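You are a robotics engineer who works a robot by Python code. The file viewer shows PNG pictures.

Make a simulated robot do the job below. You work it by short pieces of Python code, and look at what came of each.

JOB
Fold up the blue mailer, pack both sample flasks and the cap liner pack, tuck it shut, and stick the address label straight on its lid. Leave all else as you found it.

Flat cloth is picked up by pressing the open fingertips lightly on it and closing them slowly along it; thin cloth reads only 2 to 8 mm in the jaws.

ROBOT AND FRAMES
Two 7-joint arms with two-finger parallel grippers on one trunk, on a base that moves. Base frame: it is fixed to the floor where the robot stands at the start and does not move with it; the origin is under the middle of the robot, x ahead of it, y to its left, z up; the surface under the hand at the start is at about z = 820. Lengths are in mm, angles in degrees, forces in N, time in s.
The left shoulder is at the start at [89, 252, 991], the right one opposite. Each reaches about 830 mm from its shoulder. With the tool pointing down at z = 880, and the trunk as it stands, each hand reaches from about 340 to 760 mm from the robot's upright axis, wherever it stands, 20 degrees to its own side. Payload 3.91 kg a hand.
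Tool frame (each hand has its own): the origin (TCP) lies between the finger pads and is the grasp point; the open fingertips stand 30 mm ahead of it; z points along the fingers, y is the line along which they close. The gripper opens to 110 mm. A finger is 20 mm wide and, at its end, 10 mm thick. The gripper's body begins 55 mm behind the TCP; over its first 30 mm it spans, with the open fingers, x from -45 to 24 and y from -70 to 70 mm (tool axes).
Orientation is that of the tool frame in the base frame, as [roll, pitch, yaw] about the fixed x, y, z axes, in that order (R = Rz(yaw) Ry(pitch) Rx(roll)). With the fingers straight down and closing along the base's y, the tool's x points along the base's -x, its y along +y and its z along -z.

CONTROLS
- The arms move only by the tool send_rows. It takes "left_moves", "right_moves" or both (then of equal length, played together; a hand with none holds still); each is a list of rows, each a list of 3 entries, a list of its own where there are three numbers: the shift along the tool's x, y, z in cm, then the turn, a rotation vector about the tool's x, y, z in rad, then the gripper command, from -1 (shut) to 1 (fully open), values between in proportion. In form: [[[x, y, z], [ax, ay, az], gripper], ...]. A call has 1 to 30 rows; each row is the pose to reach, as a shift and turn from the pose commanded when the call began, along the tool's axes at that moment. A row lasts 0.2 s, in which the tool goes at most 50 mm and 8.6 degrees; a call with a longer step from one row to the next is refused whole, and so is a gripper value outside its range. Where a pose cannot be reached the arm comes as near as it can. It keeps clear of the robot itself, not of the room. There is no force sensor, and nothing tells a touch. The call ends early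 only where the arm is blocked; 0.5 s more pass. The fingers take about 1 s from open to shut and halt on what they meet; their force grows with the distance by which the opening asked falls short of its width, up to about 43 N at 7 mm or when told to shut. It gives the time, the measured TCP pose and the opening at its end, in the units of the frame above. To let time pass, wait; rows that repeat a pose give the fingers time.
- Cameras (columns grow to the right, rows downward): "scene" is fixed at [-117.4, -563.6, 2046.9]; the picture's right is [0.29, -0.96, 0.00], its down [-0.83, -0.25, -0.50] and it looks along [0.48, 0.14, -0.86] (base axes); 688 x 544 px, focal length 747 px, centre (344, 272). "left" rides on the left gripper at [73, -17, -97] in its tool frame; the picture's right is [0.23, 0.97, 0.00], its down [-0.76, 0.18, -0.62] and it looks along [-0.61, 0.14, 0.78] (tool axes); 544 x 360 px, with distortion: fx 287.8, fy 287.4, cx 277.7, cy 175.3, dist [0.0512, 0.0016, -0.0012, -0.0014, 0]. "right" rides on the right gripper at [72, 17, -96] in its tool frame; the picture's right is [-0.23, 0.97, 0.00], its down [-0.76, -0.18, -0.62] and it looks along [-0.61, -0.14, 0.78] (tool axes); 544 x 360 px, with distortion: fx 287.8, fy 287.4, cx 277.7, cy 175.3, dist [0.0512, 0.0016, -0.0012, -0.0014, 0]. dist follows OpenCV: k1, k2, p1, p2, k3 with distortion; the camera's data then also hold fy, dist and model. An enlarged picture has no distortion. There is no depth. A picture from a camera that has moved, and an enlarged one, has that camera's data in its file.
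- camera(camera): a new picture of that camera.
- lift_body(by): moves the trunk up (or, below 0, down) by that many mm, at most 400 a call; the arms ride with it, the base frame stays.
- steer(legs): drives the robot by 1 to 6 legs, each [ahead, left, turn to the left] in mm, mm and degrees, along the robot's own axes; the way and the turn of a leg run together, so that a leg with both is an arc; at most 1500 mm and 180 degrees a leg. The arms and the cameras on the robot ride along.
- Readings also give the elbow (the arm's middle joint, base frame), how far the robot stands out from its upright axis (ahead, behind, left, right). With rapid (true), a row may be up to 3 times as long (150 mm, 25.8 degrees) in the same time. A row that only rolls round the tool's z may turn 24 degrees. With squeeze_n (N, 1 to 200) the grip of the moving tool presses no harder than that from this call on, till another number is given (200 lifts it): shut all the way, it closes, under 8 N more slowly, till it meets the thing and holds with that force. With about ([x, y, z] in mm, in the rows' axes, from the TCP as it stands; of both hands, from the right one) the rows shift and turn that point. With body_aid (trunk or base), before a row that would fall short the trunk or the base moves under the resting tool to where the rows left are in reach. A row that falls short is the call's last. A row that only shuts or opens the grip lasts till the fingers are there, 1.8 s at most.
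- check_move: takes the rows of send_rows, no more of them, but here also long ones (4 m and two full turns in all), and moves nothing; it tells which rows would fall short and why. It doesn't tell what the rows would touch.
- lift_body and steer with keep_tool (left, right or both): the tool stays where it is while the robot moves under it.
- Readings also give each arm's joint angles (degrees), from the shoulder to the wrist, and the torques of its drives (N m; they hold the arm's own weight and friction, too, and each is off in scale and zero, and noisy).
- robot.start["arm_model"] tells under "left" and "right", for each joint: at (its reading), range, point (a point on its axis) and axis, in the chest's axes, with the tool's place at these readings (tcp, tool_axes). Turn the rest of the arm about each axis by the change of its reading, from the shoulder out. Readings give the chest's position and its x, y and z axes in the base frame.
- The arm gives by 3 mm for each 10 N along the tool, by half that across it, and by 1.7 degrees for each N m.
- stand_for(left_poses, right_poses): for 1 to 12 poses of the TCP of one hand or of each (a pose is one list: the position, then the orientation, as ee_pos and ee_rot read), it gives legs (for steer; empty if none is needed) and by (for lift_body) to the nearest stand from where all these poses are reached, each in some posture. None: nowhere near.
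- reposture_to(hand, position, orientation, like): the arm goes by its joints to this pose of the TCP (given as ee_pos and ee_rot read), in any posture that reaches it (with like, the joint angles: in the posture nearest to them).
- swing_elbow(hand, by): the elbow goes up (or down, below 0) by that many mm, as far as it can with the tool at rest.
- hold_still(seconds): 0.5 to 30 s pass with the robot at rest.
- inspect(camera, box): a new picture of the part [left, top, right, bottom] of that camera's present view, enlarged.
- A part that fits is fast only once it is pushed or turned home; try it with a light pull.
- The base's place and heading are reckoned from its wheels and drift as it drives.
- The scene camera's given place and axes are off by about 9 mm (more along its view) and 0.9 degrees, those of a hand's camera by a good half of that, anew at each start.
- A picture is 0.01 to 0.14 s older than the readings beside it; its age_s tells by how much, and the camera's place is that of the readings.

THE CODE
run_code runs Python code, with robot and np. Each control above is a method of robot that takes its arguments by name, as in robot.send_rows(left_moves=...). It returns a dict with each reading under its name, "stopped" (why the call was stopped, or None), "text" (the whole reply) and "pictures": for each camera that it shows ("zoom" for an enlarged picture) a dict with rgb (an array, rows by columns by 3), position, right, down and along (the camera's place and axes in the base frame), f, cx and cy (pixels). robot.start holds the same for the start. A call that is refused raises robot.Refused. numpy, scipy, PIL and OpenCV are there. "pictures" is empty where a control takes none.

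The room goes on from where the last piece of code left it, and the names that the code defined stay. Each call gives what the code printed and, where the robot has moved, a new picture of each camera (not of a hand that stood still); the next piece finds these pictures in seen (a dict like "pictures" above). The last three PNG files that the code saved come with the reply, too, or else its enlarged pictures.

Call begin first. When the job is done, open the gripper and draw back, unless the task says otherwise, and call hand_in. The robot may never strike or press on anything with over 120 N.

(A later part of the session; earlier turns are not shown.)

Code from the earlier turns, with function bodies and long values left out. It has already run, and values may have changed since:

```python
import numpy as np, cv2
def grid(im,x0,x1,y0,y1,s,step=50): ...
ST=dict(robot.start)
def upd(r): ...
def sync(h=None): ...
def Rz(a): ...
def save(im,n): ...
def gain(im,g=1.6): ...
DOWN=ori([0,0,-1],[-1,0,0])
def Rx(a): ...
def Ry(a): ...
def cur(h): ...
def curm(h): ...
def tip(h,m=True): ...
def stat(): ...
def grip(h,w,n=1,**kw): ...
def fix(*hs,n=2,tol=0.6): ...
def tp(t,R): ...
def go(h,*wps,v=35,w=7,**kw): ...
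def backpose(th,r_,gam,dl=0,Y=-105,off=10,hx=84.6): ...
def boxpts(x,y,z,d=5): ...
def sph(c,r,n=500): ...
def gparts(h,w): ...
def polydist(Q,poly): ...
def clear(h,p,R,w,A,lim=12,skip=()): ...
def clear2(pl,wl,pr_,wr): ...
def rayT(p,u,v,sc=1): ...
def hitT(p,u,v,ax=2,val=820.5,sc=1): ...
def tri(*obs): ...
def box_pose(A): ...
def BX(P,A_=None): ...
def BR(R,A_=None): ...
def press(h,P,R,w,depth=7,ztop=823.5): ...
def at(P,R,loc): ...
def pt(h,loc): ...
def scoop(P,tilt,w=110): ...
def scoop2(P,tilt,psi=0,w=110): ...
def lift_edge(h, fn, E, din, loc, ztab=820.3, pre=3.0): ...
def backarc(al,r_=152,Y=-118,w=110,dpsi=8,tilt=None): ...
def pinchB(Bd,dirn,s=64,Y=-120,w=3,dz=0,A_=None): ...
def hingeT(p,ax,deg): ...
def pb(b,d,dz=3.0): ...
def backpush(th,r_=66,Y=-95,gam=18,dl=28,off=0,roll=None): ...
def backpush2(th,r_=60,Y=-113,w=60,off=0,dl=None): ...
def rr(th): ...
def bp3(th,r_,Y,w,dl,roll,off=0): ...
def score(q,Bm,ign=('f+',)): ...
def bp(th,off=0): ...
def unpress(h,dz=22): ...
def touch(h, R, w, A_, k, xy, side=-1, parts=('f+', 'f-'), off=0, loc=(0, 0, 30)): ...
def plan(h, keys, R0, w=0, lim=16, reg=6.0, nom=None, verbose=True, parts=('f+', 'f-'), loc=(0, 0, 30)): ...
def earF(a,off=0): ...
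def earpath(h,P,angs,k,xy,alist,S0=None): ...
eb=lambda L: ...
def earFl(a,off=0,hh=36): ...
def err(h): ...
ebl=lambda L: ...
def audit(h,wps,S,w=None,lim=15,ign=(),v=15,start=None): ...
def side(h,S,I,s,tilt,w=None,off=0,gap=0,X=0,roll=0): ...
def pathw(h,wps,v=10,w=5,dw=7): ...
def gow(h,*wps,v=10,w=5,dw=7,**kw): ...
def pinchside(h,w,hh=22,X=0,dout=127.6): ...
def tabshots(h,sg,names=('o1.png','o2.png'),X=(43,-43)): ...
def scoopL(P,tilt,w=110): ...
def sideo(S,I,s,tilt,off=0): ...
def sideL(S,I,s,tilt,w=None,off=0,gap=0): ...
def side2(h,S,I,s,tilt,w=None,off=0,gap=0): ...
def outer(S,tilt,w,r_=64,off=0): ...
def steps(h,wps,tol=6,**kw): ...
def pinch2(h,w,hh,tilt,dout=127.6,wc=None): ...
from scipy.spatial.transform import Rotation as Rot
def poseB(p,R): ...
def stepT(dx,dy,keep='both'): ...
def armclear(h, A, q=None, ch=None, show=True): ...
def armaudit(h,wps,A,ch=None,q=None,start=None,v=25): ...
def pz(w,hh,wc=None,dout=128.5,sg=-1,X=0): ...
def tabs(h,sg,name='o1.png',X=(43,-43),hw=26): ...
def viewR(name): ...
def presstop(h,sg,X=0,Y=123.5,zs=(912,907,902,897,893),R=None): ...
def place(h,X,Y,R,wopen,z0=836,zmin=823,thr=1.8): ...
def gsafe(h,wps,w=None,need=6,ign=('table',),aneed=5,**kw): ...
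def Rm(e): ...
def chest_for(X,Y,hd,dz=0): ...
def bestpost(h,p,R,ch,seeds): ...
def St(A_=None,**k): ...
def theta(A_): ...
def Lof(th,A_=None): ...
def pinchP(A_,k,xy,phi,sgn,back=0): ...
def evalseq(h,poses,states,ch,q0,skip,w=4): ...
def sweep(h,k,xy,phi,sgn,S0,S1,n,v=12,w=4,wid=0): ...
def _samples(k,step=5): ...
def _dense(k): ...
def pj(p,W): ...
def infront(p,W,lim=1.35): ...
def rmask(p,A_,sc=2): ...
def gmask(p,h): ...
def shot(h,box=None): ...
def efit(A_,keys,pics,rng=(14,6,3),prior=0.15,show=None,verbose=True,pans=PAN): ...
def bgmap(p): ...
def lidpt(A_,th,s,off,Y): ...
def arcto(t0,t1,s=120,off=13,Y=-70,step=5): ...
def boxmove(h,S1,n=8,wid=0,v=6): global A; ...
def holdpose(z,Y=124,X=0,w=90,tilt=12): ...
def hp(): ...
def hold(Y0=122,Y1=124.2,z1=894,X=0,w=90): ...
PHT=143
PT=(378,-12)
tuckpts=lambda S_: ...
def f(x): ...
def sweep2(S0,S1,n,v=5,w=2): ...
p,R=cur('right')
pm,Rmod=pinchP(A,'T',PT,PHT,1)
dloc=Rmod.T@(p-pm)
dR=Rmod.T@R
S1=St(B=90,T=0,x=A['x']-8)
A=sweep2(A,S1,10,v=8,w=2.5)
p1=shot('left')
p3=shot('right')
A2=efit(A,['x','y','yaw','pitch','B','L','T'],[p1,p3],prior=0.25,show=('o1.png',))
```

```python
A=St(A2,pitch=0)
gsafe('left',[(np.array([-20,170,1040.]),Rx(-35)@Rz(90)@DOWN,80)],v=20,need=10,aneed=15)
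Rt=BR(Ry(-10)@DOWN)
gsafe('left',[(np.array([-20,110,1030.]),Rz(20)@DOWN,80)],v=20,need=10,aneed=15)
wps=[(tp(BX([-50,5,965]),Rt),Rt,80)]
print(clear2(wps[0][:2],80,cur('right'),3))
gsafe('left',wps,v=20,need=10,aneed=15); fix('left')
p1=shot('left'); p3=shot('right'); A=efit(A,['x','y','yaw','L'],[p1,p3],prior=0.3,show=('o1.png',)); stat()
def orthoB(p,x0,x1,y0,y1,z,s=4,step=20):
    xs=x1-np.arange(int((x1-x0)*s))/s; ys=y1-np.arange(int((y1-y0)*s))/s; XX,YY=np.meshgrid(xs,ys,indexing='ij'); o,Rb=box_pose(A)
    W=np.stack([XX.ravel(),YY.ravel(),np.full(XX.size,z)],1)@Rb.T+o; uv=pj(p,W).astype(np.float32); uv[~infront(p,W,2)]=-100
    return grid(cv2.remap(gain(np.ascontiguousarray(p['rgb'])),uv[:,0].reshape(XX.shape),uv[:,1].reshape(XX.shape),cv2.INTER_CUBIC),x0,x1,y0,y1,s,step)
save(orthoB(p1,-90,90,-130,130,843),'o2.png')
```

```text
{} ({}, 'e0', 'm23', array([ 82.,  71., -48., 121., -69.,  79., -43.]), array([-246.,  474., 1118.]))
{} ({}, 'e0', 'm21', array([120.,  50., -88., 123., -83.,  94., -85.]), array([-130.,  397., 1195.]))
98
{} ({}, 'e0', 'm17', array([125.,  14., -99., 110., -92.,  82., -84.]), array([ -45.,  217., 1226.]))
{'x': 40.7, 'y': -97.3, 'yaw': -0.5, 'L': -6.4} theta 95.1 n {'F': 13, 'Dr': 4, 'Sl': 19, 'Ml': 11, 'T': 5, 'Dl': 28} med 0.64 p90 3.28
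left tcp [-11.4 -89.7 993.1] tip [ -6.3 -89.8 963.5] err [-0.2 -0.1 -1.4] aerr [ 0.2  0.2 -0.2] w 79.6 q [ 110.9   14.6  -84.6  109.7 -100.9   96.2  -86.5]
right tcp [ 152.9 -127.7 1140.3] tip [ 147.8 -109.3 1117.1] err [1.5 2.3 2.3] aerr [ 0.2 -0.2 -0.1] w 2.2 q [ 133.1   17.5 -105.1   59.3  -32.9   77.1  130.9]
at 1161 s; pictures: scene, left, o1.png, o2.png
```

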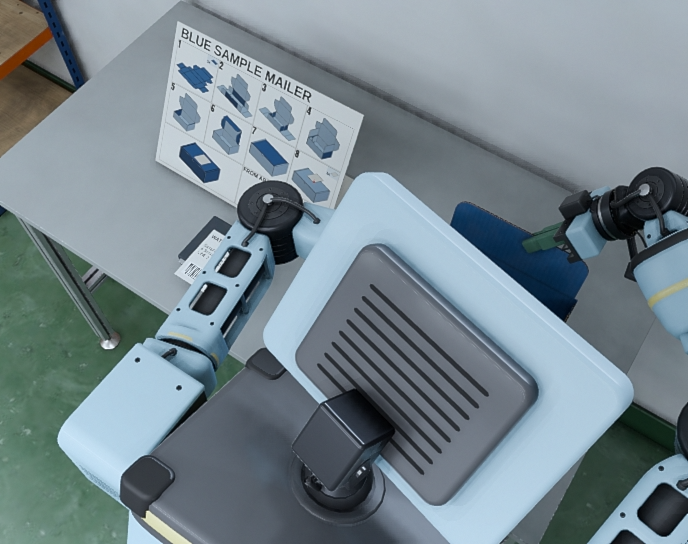

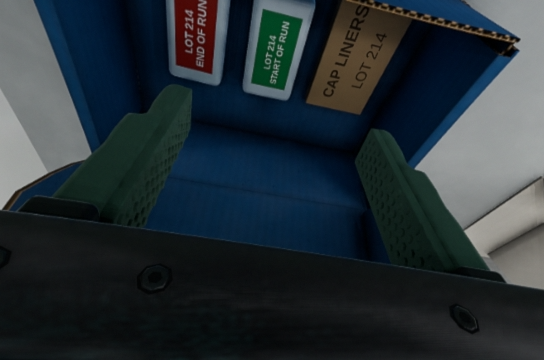

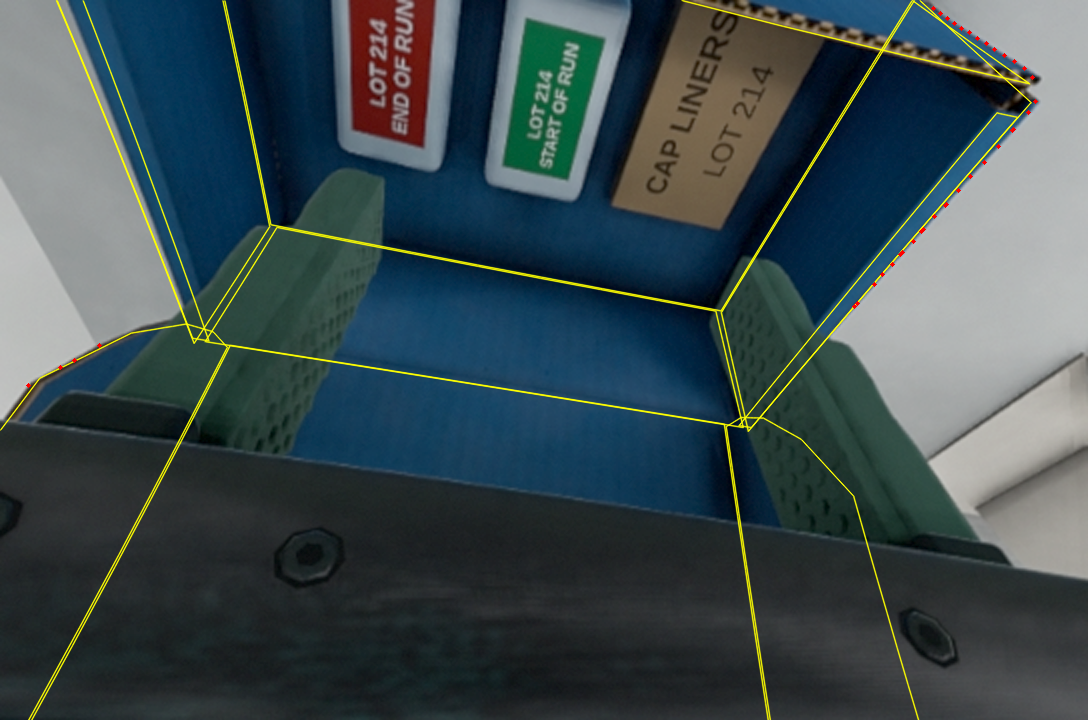

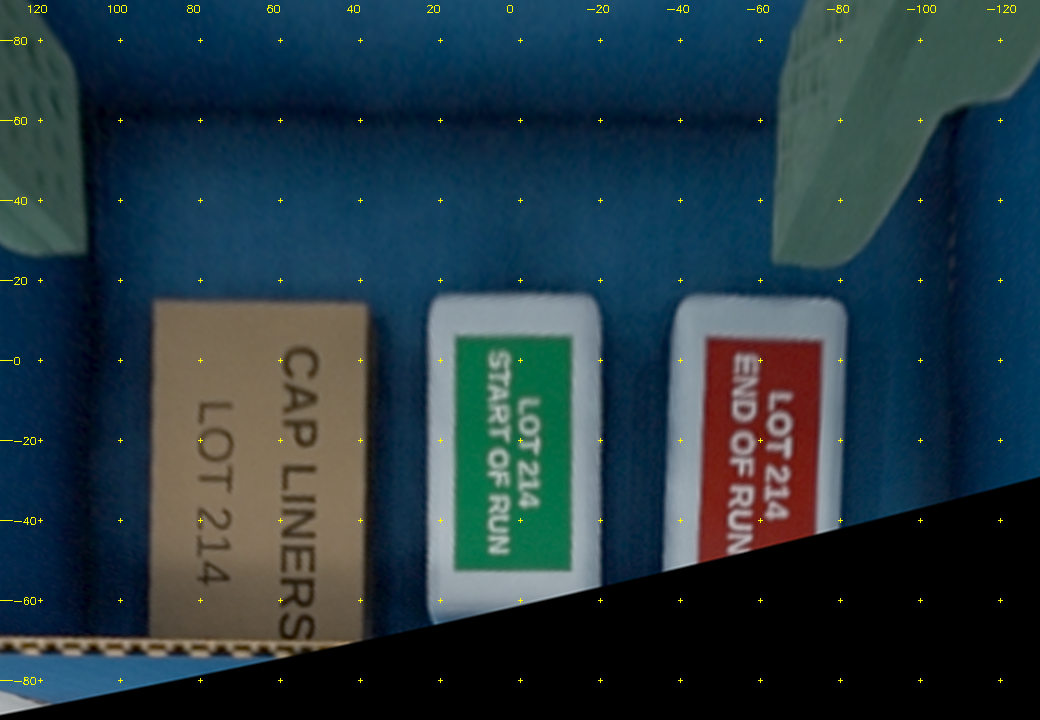

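```python
Rt=BR(Ry(-10)@DOWN)
def shift(X,Y,w,dX,Y2,wrel,z=830):
    P=lambda x,y,zz:tp(BX([x,y,zz]),Rt)
    gsafe('left',[(P(X-8,Y,925),Rt,w),(P(X,Y,856),Rt,w)],v=14,need=4,aneed=10); fix('left')
    for zz in (845,837,z):
        go('left',(P(X,Y,zz),Rt,w),v=5); e=err('left')
        if e[2]>3.2: print('blocked',zz,e); go('left',(P(X,Y,856),Rt,w),v=5); return False
    print(err('left')); grip('left',0,1,squeeze_n=12); grip('left',0,2); print('w',ST['left_grip_width'])
    go('left',(P(X+4,Y,z+4),Rt,0),v=4)
    gsafe('left',[(P(X+dX,Y2,z+4),Rt,0),(P(X+dX,Y2,z),Rt,0)],w=50,v=6,need=3,ign=('table','bot')); print(err('left'))
    grip('left',wrel,4); go('left',(P(X+dX-5,Y2,z+30),Rt,wrel),v=6); go('left',(P(-45,Y2,935),Rt,wrel),v=14); return True
shift(-45,-62,54,42,-63,52)
p1=shot('left'); save(orthoB(p1,-90,90,-130,130,843),'o2.png')
```

```text
{'f+:F': 21, 'f-:F': 21, 'f-:EFr': 14, 'f-:Mr': 16, 'f-:Ir': 15, 'f-:Sr': 22} ({'fore:Dl': 65, 'fore:Dr': 59}, 'e0', 'm24', array([ 111.,    1., -104.,   96., -104.,   78.,  -82.]), array([ -39.,  141., 1146.]))
[-0.1  0.6  1.9]
w 43.6
{'f+:table': 8, 'f+:bot': 5, 'f-:table': 8, 'f-:bot': 5, 'f-:EFr': 11, 'f-:Sr': 21, 'f-:Mr': 14, 'f-:Ir': 13, 'body:F': 20, 'body:EFr': 6, 'body:Sr': 2, 'body:Mr': 2, 'body:Ir': 3, 'f-:EBr': 11, 'body:Dr': 14, 'wrist:Dr': 21, 'cam:F': 22} ({'fore:Dl': 33, 'fore:Dr': 19}, 'e0', 'm24', array([ 104.,    1.,  -99.,   86., -110.,   80.,  -91.]), array([ -44.,  140., 1103.]))
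Traceback (most recent call last):
  File "code206", line 12, in <module>
    shift(-45,-62,54,42,-63,52)
    ~~~~~^^^^^^^^^^^^^^^^^^^^^^
  File "code206", line 10, in shift
    gsafe('left',[(P(X+dX,Y2,z+4),Rt,0),(P(X+dX,Y2,z),Rt,0)],w=50,v=6,need=3,ign=('table','bot')); print(err('left'))
    ~~~~~^^^^^^^^^^^^^^^^^^^^^^^^^^^^^^^^^^^^^^^^^^^^^^^^^^^^^^^^^^^^^^^^^^^^^^^^^^^^^^^^^^^^^^^^
  File "code139", line 4, in gsafe
    if bad: raise RuntimeError('too close: %s'%bad)
            ^^^^^^^^^^^^^^^^^^^^^^^^^^^^^^^^^^^^^^^
RuntimeError: too close: ['body:Sr', 'body:Mr']
at 1172 s; pictures: scene, left
```

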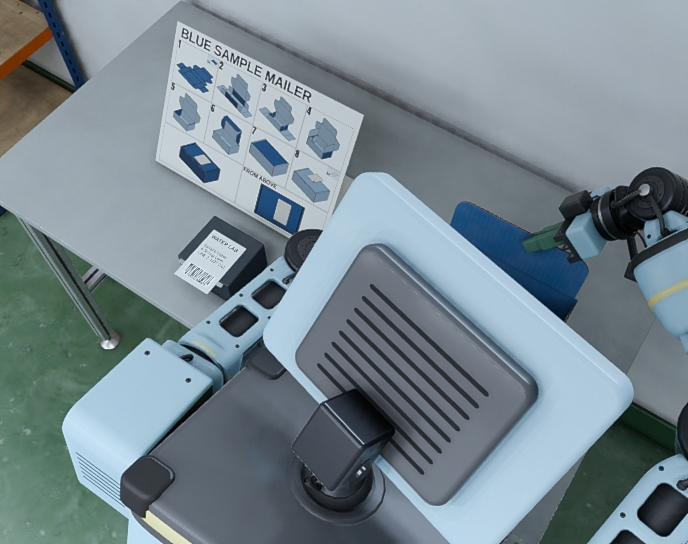

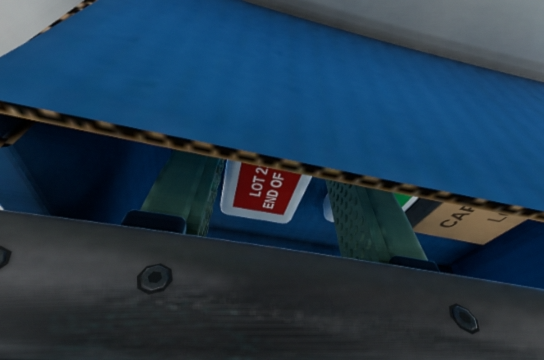

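```python
Pt=lambda x,y,zz:tp(BX([x,y,zz]),Rt)
go('left',(Pt(-3,-63,835),Rt,0),v=6); go('left',(Pt(-3,-63,832),Rt,0),v=3); print(err('left'),tip('left'))
grip('left',52,4); go('left',(Pt(-8,-63,862),Rt,52),v=6); go('left',(Pt(-45,-55,935),Rt,52),v=14)
go('left',(Pt(-45,-5,945),Rt,70),v=14)
p1=shot('left'); A=efit(A,['x','y','yaw'],[p1],prior=0.5); save(orthoB(p1,-90,90,-130,130,843),'o2.png')
```

```text
[0.1 1.2 0.9] [  37.3 -159.1  832.9]
{'x': 40.2, 'y': -97.9, 'yaw': -0.4} theta 95.1 n {'F': 15, 'Dr': 2, 'Sl': 9, 'Ml': 11} med 0.47 p90 1.17
at 1180 s; pictures: scene, left, o2.png
```

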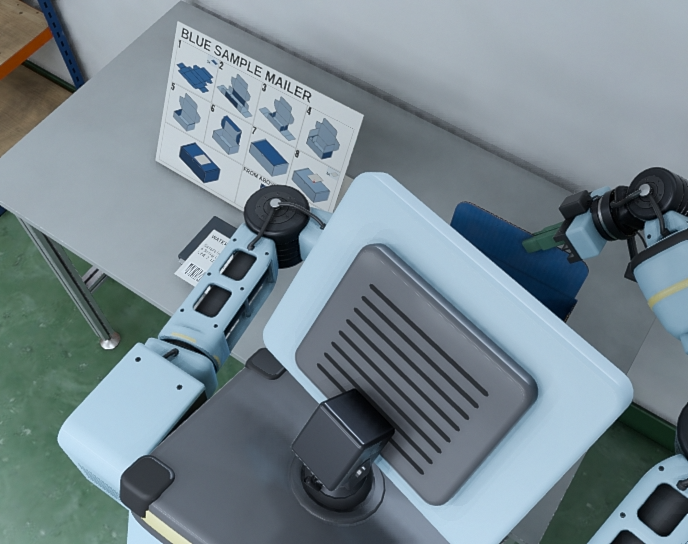

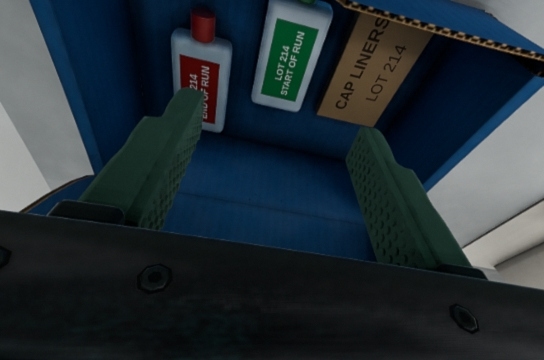

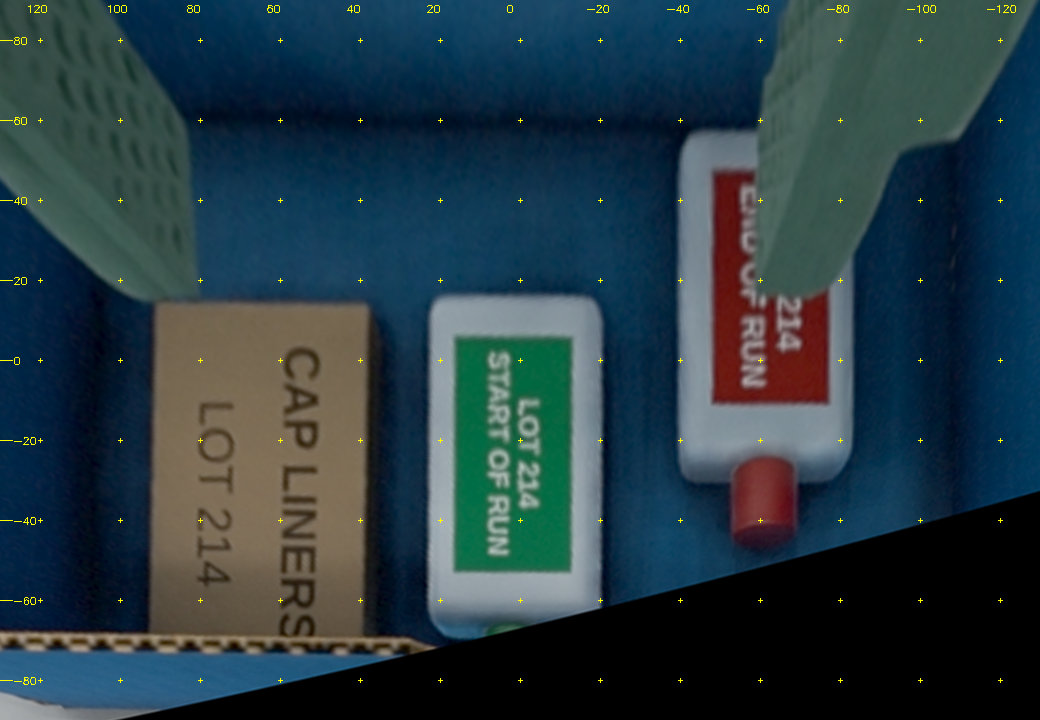

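```python
ok=shift(-42,-2.3,54,42,-1,52,z=831)
p1=shot('left'); save(orthoB(p1,-90,90,-130,130,843),'o1.png')
if ok:
    Rt=BR(Ry(-3)@DOWN)
    P=lambda x,y,zz:tp(BX([x,y,zz]),Rt)
    print(audit('left',[(P(-62,63,925),Rt,68),(P(-60,63,829),Rt,68),(P(-22,63,830),Rt,68)],A,lim=15))
```

```text
{'f+:F': 24, 'f-:F': 24} ({'fore:Dl': 54}, 'e0', 'm26', array([ 110.,   12., -102.,  105., -108.,   80.,  -83.]), array([ -40.,  202., 1136.]))
[ 1.8  1.9 -1.8]
w 43.6
{'f+:table': 9, 'f+:bot': 6, 'f-:table': 9, 'f-:bot': 6, 'body:F': 23, 'cam:F': 22} ({'fore:Dl': 19, 'fore:Dr': 68}, 'e0', 'm33', array([ 104.,   12.,  -99.,   96., -111.,   79.,  -92.]), array([ -44.,  201., 1107.]))
[0.6 1.  0.7]
{'f+:F': 9, 'f+:EFl': 4, 'f+:Ml': 4, 'f+:Il': 3, 'f-:F': 9, 'f+:Sl': 11, 'f+:table': 8, 'f+:bot': 5, 'f-:table': 8, 'f-:bot': 5, 'body:F': 6, 'body:EFl': 9, 'body:Sl': 6, 'body:Ml': 5, 'body:Il': 6, 'wrist:Dl': 14}
at 1194 s; pictures: scene, left, o1.png
```

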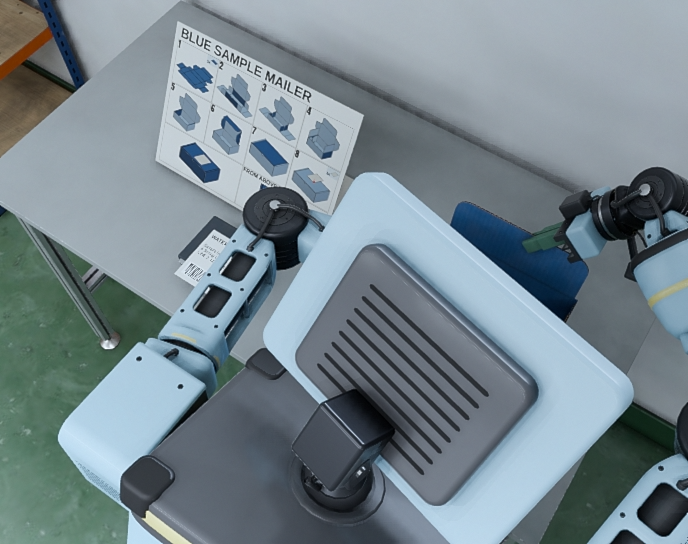

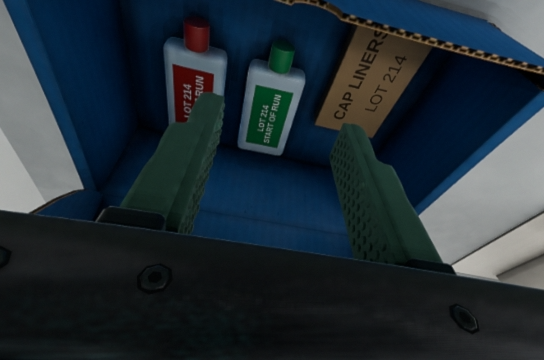

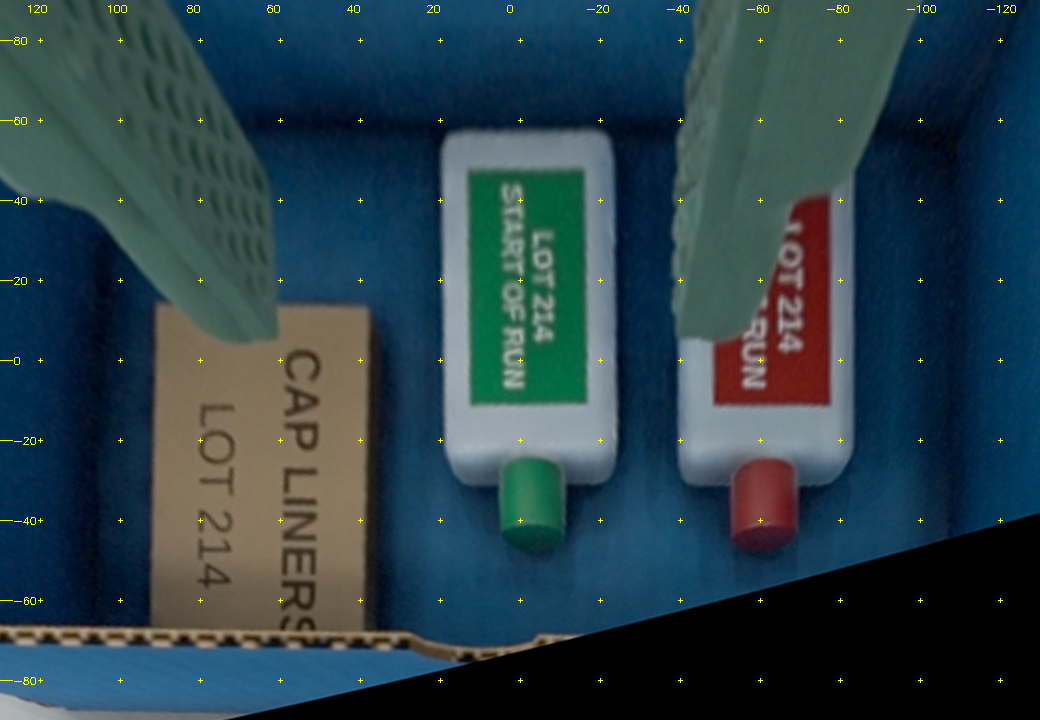

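```python
Rt=BR(Ry(-4)@DOWN)
ok=shift(-57,64,65,40,63,63,z=829.5)
go('left',(tp(BX([-45,5,950]),Rt),Rt,100),v=14)
p1=shot('left'); save(orthoB(p1,-90,90,-130,130,840),'o1.png')
tabs('left',1,'o2.png'); tabs('left',-1,'o3.png')
```

```text
{'f+:F': 13, 'f-:F': 13, 'f+:Ml': 7, 'f+:Il': 7, 'f+:EFl': 8, 'f+:Sl': 14} ({'fore:Dl': 44}, 'e0', 'm26', array([ 111.,   23., -103.,  113., -102.,   78.,  -88.]), array([ -53.,  267., 1144.]))
blocked 829.5 [0.4 0.7 7.3]
at 1204 s; pictures: scene, left, o1.png, o2.png, o3.png
```

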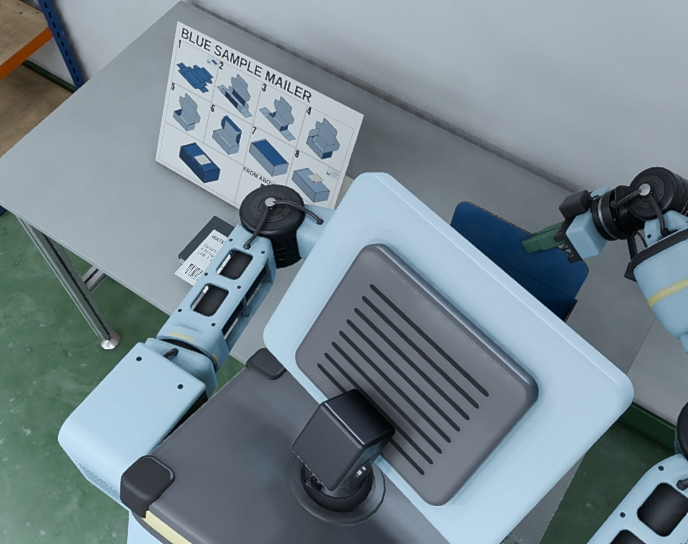

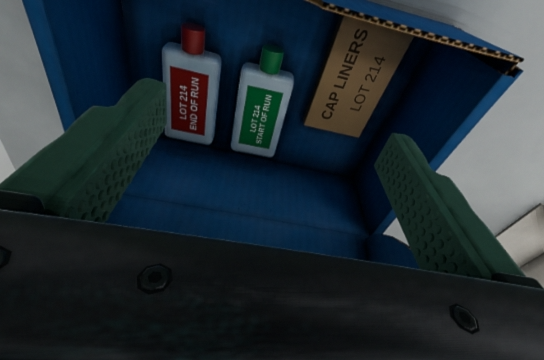

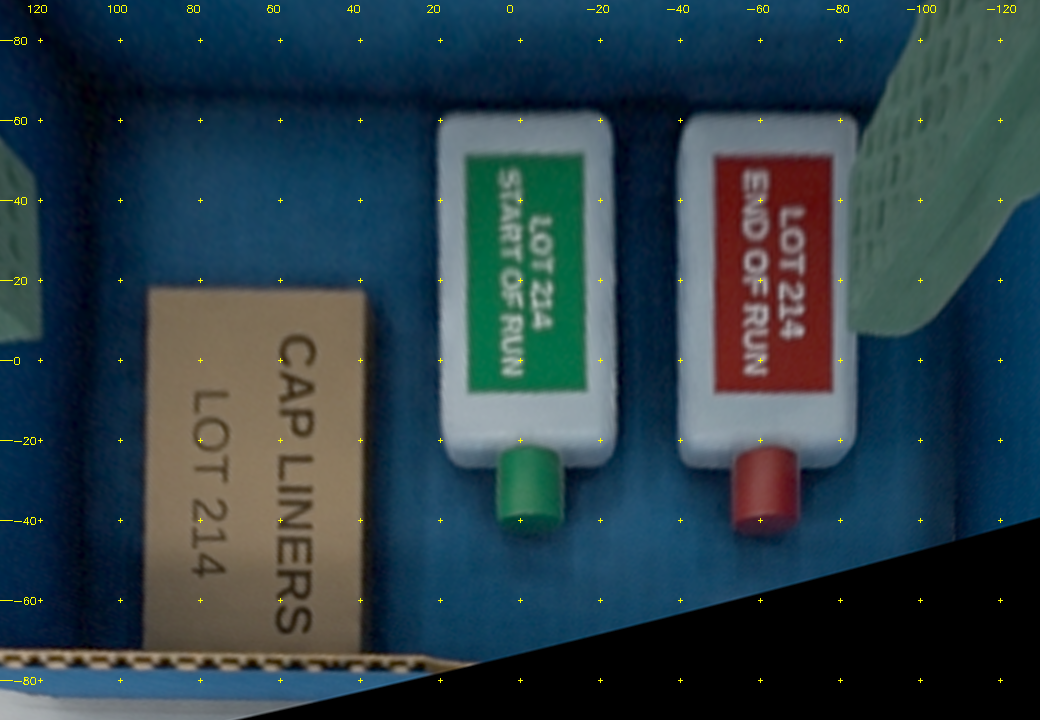

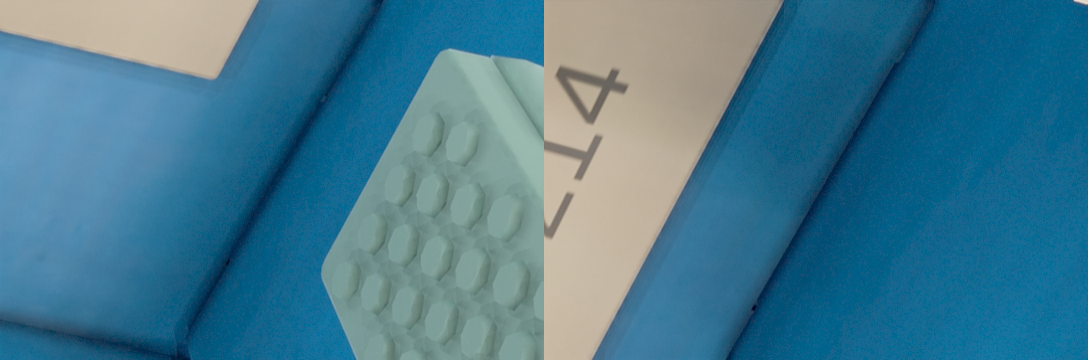

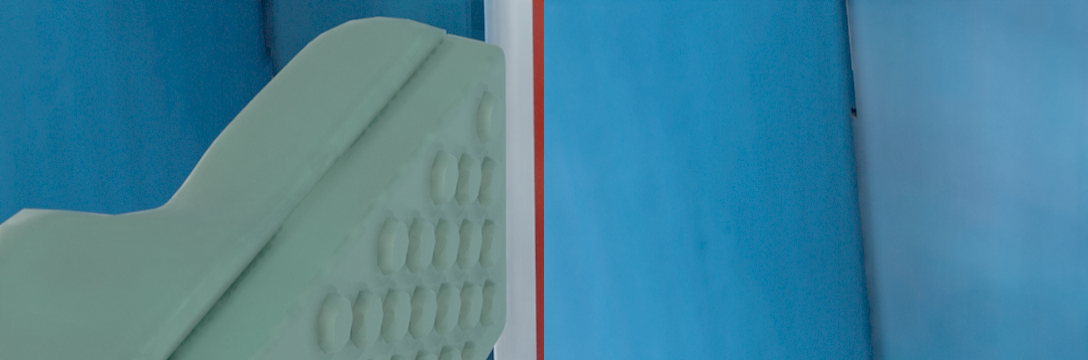

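```python
Rt=BR(Rx(4.5)@Ry(-4)@DOWN)
ok=shift(-57,66,66,40,62,62,z=828.5)
go('left',(tp(BX([-45,5,950]),Rt),Rt,100),v=14)
p1=shot('left'); save(orthoB(p1,-90,90,-130,130,840),'o1.png')
```

```text
{'f-:F': 12, 'f+:F': 13, 'f+:Ml': 8, 'f+:Il': 6, 'f+:EFl': 8, 'f+:Sl': 14} ({'fore:Dl': 47}, 'e0', 'm24', array([ 113.,   20., -105.,  111., -100.,   80.,  -87.]), array([ -47.,  249., 1155.]))
[ 0.1 -1.4 -1.2]
w 54.2
{'f+:table': 9, 'f+:bot': 6, 'f+:EFl': 16, 'f+:Sl': 23, 'f+:Ml': 18, 'f+:Il': 16, 'f-:table': 5, 'f-:bot': 2, 'body:F': 15, 'body:EFl': 13, 'body:Sl': 10, 'body:Ml': 9, 'body:Il': 9, 'body:Dl': 13, 'f+:EBl': 22} ({'fore:Dl': 6, 'fore:L': 65, 'fore:T': 68}, 'e0', 'm28', array([ 105.,   19., -100.,  101., -105.,   83.,  -95.]), array([ -50.,  243., 1112.]))
[ 1.8  0.2 -0.4]
at 1221 s; pictures: scene, left, o1.png
```

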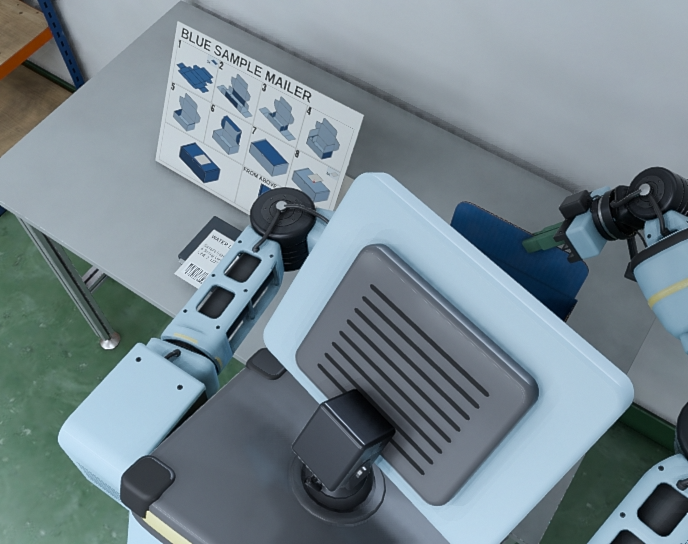

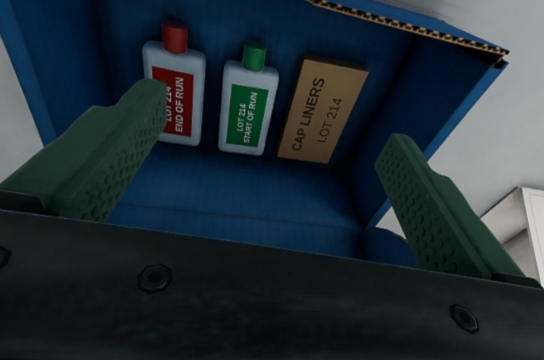

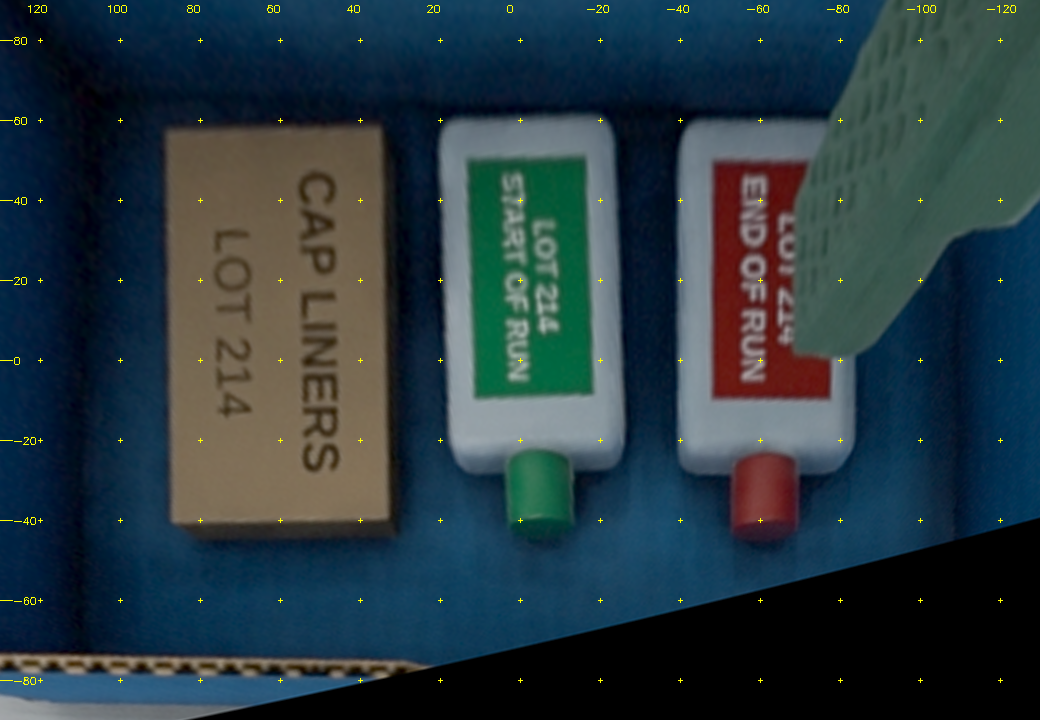

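```python
gsafe('left',[(np.array([-20,60,1020.]),DOWN,90),(np.array([0,130,1020.]),Rz(70)@Rx(-10)@DOWN,90)],v=20,need=10,aneed=15)
gsafe('left',[holdpose(975,Y=190,tilt=35),holdpose(965,Y=215,tilt=8)],v=15,need=10,aneed=15)
p1=shot('left'); p3=shot('right'); A2=efit(A,['x','y','yaw','pitch','B','L','T'],[p1,p3],prior=0.25,show=('o1.png',))
p,R=cur('right'); pm,Rmod=pinchP(St(A2,pitch=0),'T',PT,PHT,1); print(Rmod.T@(p-pm),Rot.from_matrix(Rmod.T@R).as_rotvec(degrees=True),err('right'))
for st in ((-560,160,0,25),(-540,120,0,25),(-520,80,0,25)):
    for thm in (98,108):
        sts=[St(L=Lof(82))]+[St(T=d,L=Lof(82+(thm-82)*d/127)) for d in np.linspace(10,127,12)]+[St(T=100,L=Lof(90)),St(T=80,L=Lof(75))]
        print(st[:2],thm,*evalseq('right',[pinchP(S_,'T',PT,PHT,1) for S_ in sts],sts,chest_for(*st),[132,45,-100,70,-48,70,105],('f+:T','f-:T')))
    print('  left',bestpost('left',*holdpose(900)[:2],chest_for(*st),[[85,50,-80,90,-20,45,-100]]))
```

```text
{} ({}, 'e0', 'm18', array([126.,  56., -96., 126., -90.,  83., -38.]), array([-158.,  423., 1208.]))
{} ({'fore:disp': 46}, 'e0', 'm20', array([ 69.,  64., -59.,  95., -23.,  61., -96.]), array([-235.,  454., 1061.]))
{'x': 42.4, 'y': -93.4, 'yaw': -0.8, 'pitch': -0.1, 'B': 90.6, 'L': -5.1, 'T': -6.6} theta 94.5 n {'bot': 32, 'F': 35, 'L': 3, 'Dl': 21, 'Sl': 46, 'Sr': 1, 'Mr': 19, 'T': 7, 'Ml': 4} med 0.64 p90 1.76
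[ 5.6 -1.2 -0.9] [-1.6 -0.2  2.1] [1.8 2.2 2.2]
(-560, 160) 98 e0 m21 [131.  31. -99.  37. -44.  94.  99.] [ 43.  62. -23. 114. -66.   6.  38.] {'cam:Dr': 9, 'body:Dr': 18, 'body:Sr': 23, 'body:Mr': 20, 'body:Ir': 20, 'wrist:F': -1, 'wrist:EFr': 0, 'wrist:Sr': 0, 'wrist:Mr': 0, 'wrist:Ir': 2, 'fore:Sr': -6, 'fore:F': -5}
(-560, 160) 108 e0 m21 [131.  31. -99.  37. -44.  94.  99.] [ 45.  64. -25. 114. -57.   5.  30.] {'cam:Dr': 9, 'body:Dr': 18, 'wrist:F': 24, 'wrist:Sr': 23, 'wrist:Mr': 23, 'fore:Sr': 20, 'fore:F': 21}
  left [(29, array([ 92.,   7., -85.,  49., -23.,  46., -96.]), array([-193.,  423., 1034.]), {'fore:card': 64, 'fore:disp': 29}, 30)]
(-540, 120) 98 e0 m20 [132.  36. -99.  53. -45.  86. 109.] [  38.   53.  -16.  121. -117.   13.   83.] {'cam:Dr': 9, 'body:Dr': 18, 'body:Sr': 23, 'body:Mr': 20, 'body:Ir': 20, 'wrist:F': -1, 'wrist:EFr': 0, 'wrist:Sr': 0, 'wrist:Mr': 0, 'wrist:Ir': 2, 'fore:Sr': -6, 'fore:F': -5}
(-540, 120) 108 e0 m23 [132.  36. -99.  53. -45.  86. 109.] [  39.   55.  -18.  121. -121.   11.   87.] {'cam:Dr': 9, 'body:Dr': 18, 'wrist:F': 24, 'wrist:Sr': 23, 'wrist:Mr': 23, 'fore:Sr': 21, 'fore:F': 22}
  left [(26, array([ 92.,  17., -86.,  63., -23.,  42., -95.]), array([-181.,  438., 1031.]), {'fore:card': 64, 'fore:disp': 26}, 40)]
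(-520, 80) 98 e0 m14 [134.  38. -99.  64. -45.  80. 116.] [  34.   39.  -10.  127. -126.   26.   81.] {'cam:Dr': 9, 'body:Dr': 18, 'body:Sr': 23, 'body:Mr': 20, 'body:Ir': 20, 'wrist:F': -1, 'wrist:EFr': 0, 'wrist:Sr': 0, 'wrist:Mr': 0, 'wrist:Ir': 2, 'fore:Sr': -6, 'fore:F': -5}
(-520, 80) 108 e0 m17 [134.  38. -99.  64. -45.  80. 116.] [  35.   43.  -13.  127. -131.   22.   88.] {'cam:Dr': 9, 'body:Dr': 18, 'wrist:F': 24, 'wrist:Sr': 23, 'wrist:Mr': 23, 'fore:Sr': 21, 'fore:F': 22}
  left [(25, array([ 91.,  25., -86.,  72., -24.,  41., -95.]), array([-175.,  445., 1031.]), {'fore:card': 64, 'fore:disp': 25}, 48)]
at 1228 s; pictures: scene, left, o1.png
```

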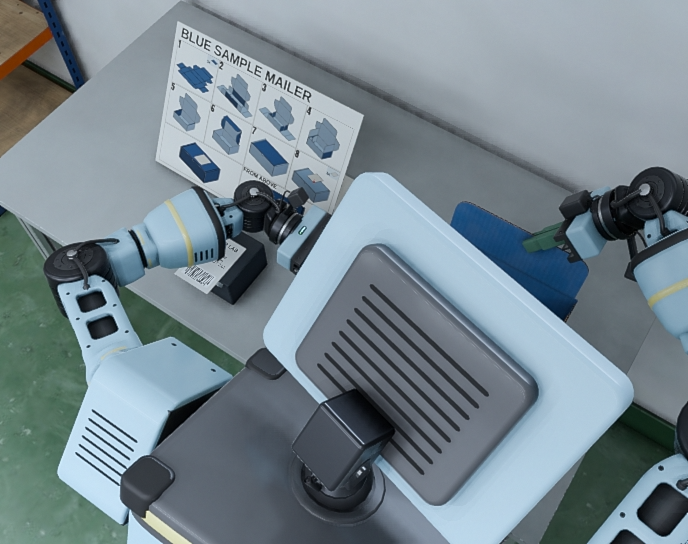

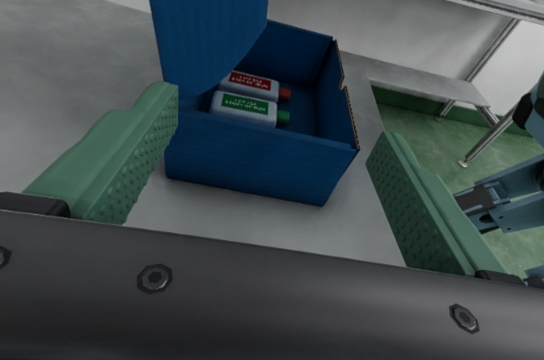

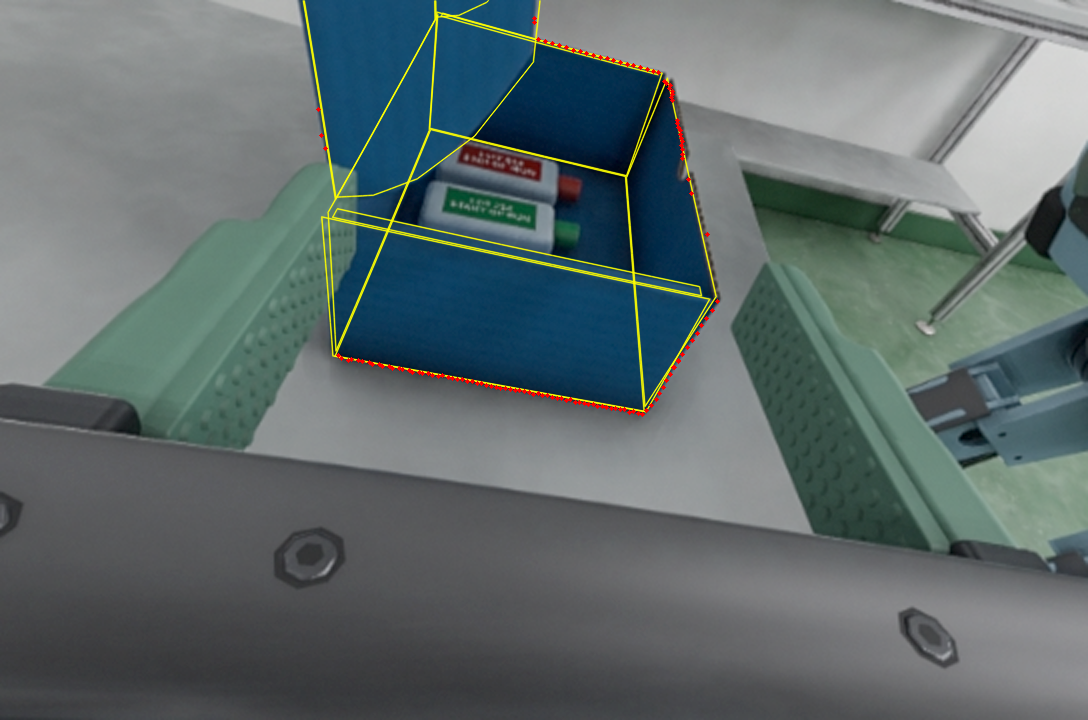

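```python
A=St(A2,pitch=0,y=-95.5)
def regrip():
    global dloc,dR
    p,R=cur('right'); pm,Rmod=pinchP(A,'T',PT,PHT,1); dloc=Rmod.T@(p-pm); dR=Rmod.T@R; print('dloc',dloc.round(1),Rot.from_matrix(dR).as_rotvec(degrees=True).round(1))
regrip()
S1=St(B=91.5,T=2,x=26); S1['L']=Lof(78,S1)
A=sweep2(A,S1,8,v=8,w=2.5); print(err('right'))
stepT(-62,120,keep='both'); stepT(-66,122,keep='both')
p1=shot('left'); p3=shot('right'); A2=efit(A,['x','y','yaw','pitch','B','L','T'],[p1,p3],prior=0.25,show=('o1.png',)); stat(); print(armclear('left',A))
```

```text
dloc [ 3.9 -1.2  0.3] [-1.6 -0.2  2.1]
[-0.4 -0.1  0. ]
step -62 120 t 3.3 None axis [-495.8   39.2] -17.6 []
step -66 122 t 3.4 None axis [-555.   167.3] -17.9 []
{'x': 25.9, 'y': -89.9, 'yaw': -2.0, 'pitch': -0.6, 'B': 92.2, 'L': 10.1, 'T': 0.0} theta 77.7 n {'bot': 32, 'F': 23, 'L': 5, 'Dl': 36, 'Sl': 70, 'Sr': 1, 'Mr': 5, 'T': 7, 'Ml': 21} med 0.63 p90 1.87
left tcp [ 41.4 152.8 978.9] tip [ 41.3 123.1 974.8] err [0. 0. 0.] aerr [0. 0. 0.] w 90.9 q [ 83.4  22.6 -64.4  67.3 -40.8  51.1 -83.5]
right tcp [  55.2 -122.6 1138.4] tip [  60.4 -104.5 1115.1] err [0. 0. 0.] aerr [0. 0. 0.] w 2.1 q [ 135.6   46.8 -106.8   69.   -43.5   72.7  103.6]
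{'fore:disp': 44}
at 1239 s; pictures: scene, right, left, o1.png
```

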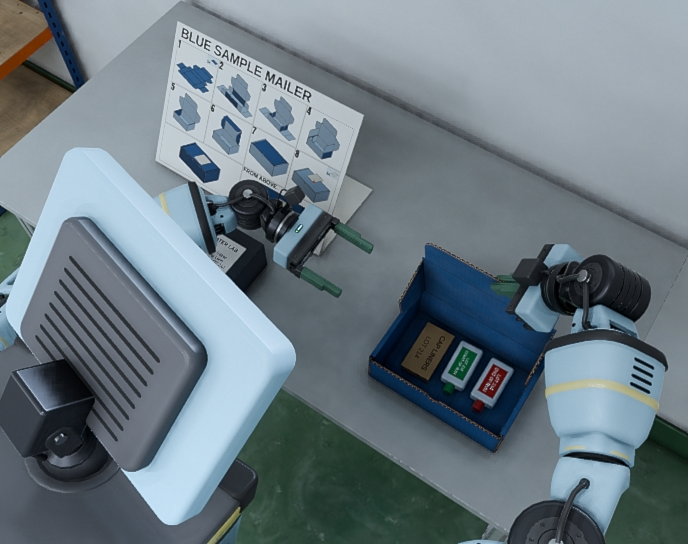

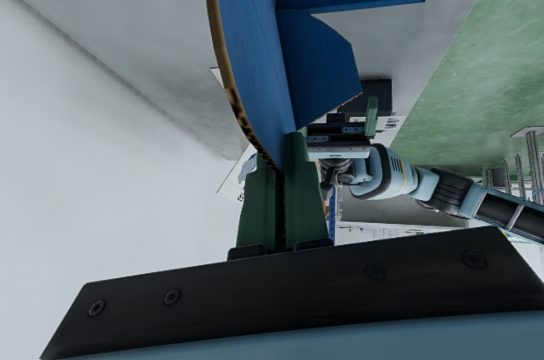

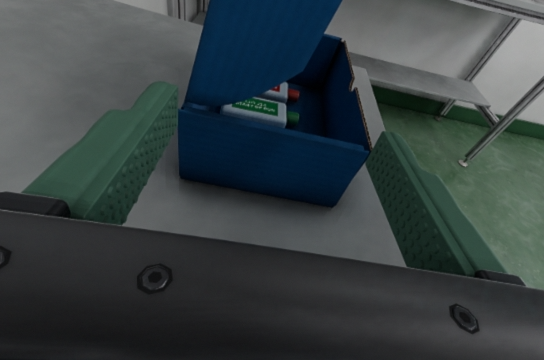

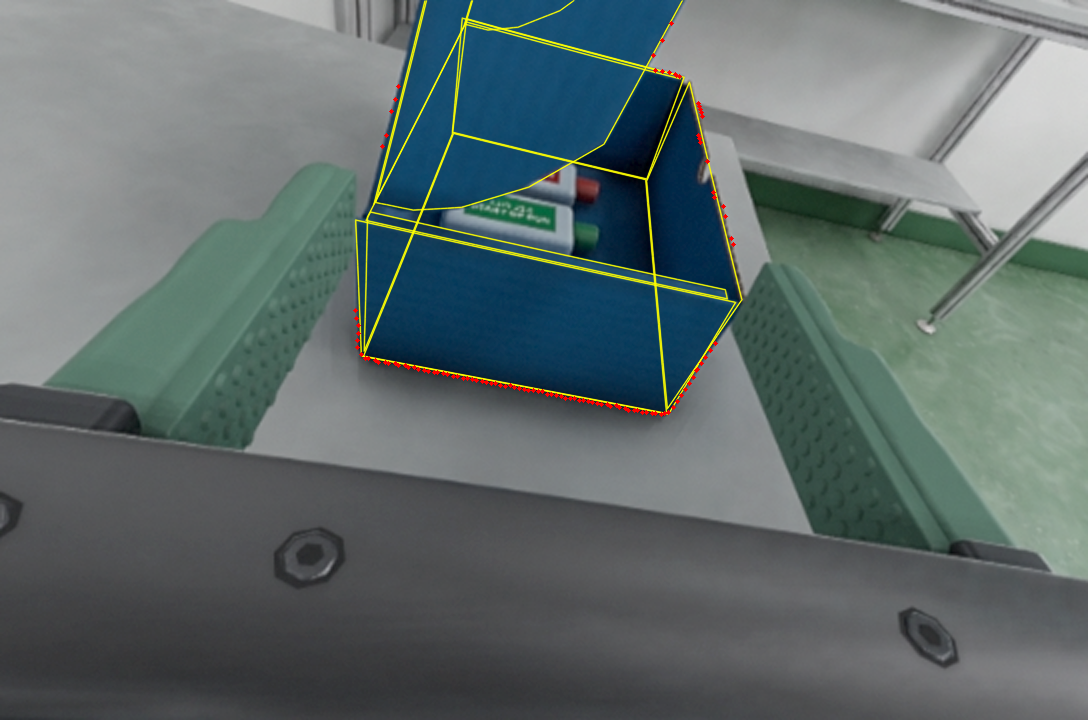

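```python
A=St(A2,pitch=0,y=-91.5)
r=robot.swing_elbow(hand='left',by=45); upd(r); sync('left')
gsafe('left',[holdpose(930,Y=150),holdpose(916,Y=127)],v=10,need=5,aneed=20); fix('left')
p1=shot('left'); A2=efit(A,['x','y','yaw','L'],[p1],prior=0.25,show=('o1.png',)); print(armclear('left',A),hp())
```

```text
{'f+:Sl': 9, 'f+:Ml': 8, 'f+:Il': 11, 'f-:Sl': 9, 'f-:Ml': 8, 'f-:Il': 11, 'f-:Dl': 8, 'f+:EFl': 14, 'f-:B': 25, 'f-:L': 18, 'f-:EBl': 15} ({'fore:disp': 37}, 'e0', 'm34', array([ 91.,  11., -86.,  57., -23.,  43., -95.]), array([-185.,  450., 1044.]))
{'x': 25.9, 'y': -90.8, 'yaw': -2.3, 'L': 10.1} theta 77.7 n {'F': 20, 'Sl': 7} med 0.22 p90 0.48
{'fore:disp': 38} [ -0.1 126.3 915.4]
at 1244 s; pictures: scene, left, o1.png
```

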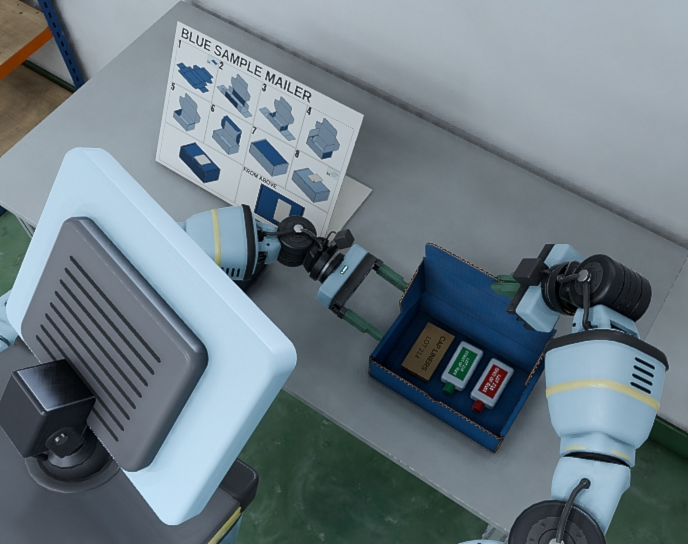

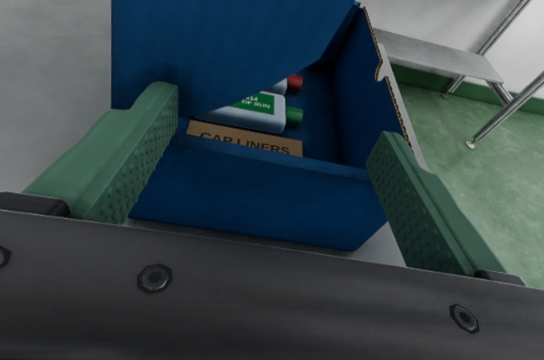

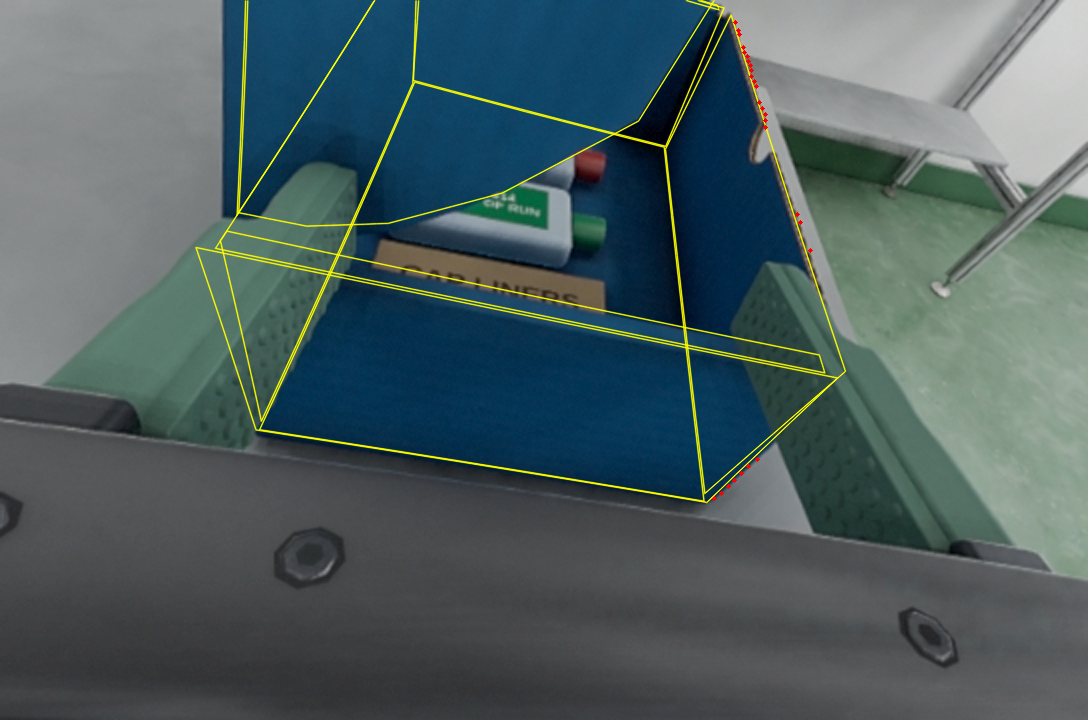

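```python
A.update(y=-91.2,yaw=-2.2)
hold(Y0=122,Y1=123.5,z1=893)
regrip()
def foldto(T,th,B,n=None,w=3.5):
    global A
    S1=St(B=B,T=T); S1['L']=Lof(th,S1); n=n or max(3,int(max(abs(T-A['T']),abs(th-theta(A)))/4)); A=sweep2(A,S1,n,v=8,w=w)
    print(T,th,'err',err('right'),'w',ST['right_grip_width'],'hold',hp(),np.round(ST['right_joint angles']))
foldto(22,84,90); foldto(45,90,88)
p3=shot('right'); p1=shot('left'); A2=efit(A,['x','yaw','B','L','T'],[p1,p3],prior=0.25,show=('o1.png','o2.png'))
```

```text
[  0.2 119.  912.1]
904 [ -0.4 119.7 905.3] [-0.4 -2.2  1.2]
899 [ -0.1 120.5 904.6] [-0.1 -2.   5.2]
893 [ -0.1 120.1 904.4] [-0.2 -2.9 10.7]
dloc [-0.1 -2.3 -0.5] [-1.  -0.6  0.3]
22 84 err [-0.9 -0.3 -0.5] w 2.3 hold [ -0.3 120.6 906.1] [ 136.   54. -106.   81.  -50.   58.  100.]
45 90 err [-2.2  0.9  1.4] w 2.6 hold [ -0.5 120.5 906.1] [ 133.   61. -105.   93.  -60.   40.   96.]
{'x': 26.1, 'yaw': -1.8, 'B': 90.5, 'L': -0.4, 'T': 41.5} theta 89.9 n {'F': 22, 'B': 1, 'Sl': 24, 'T': 7, 'Dl': 6, 'Ml': 18} med 0.40 p90 1.34
at 1252 s; pictures: scene, right, left, o1.png, o2.png
```

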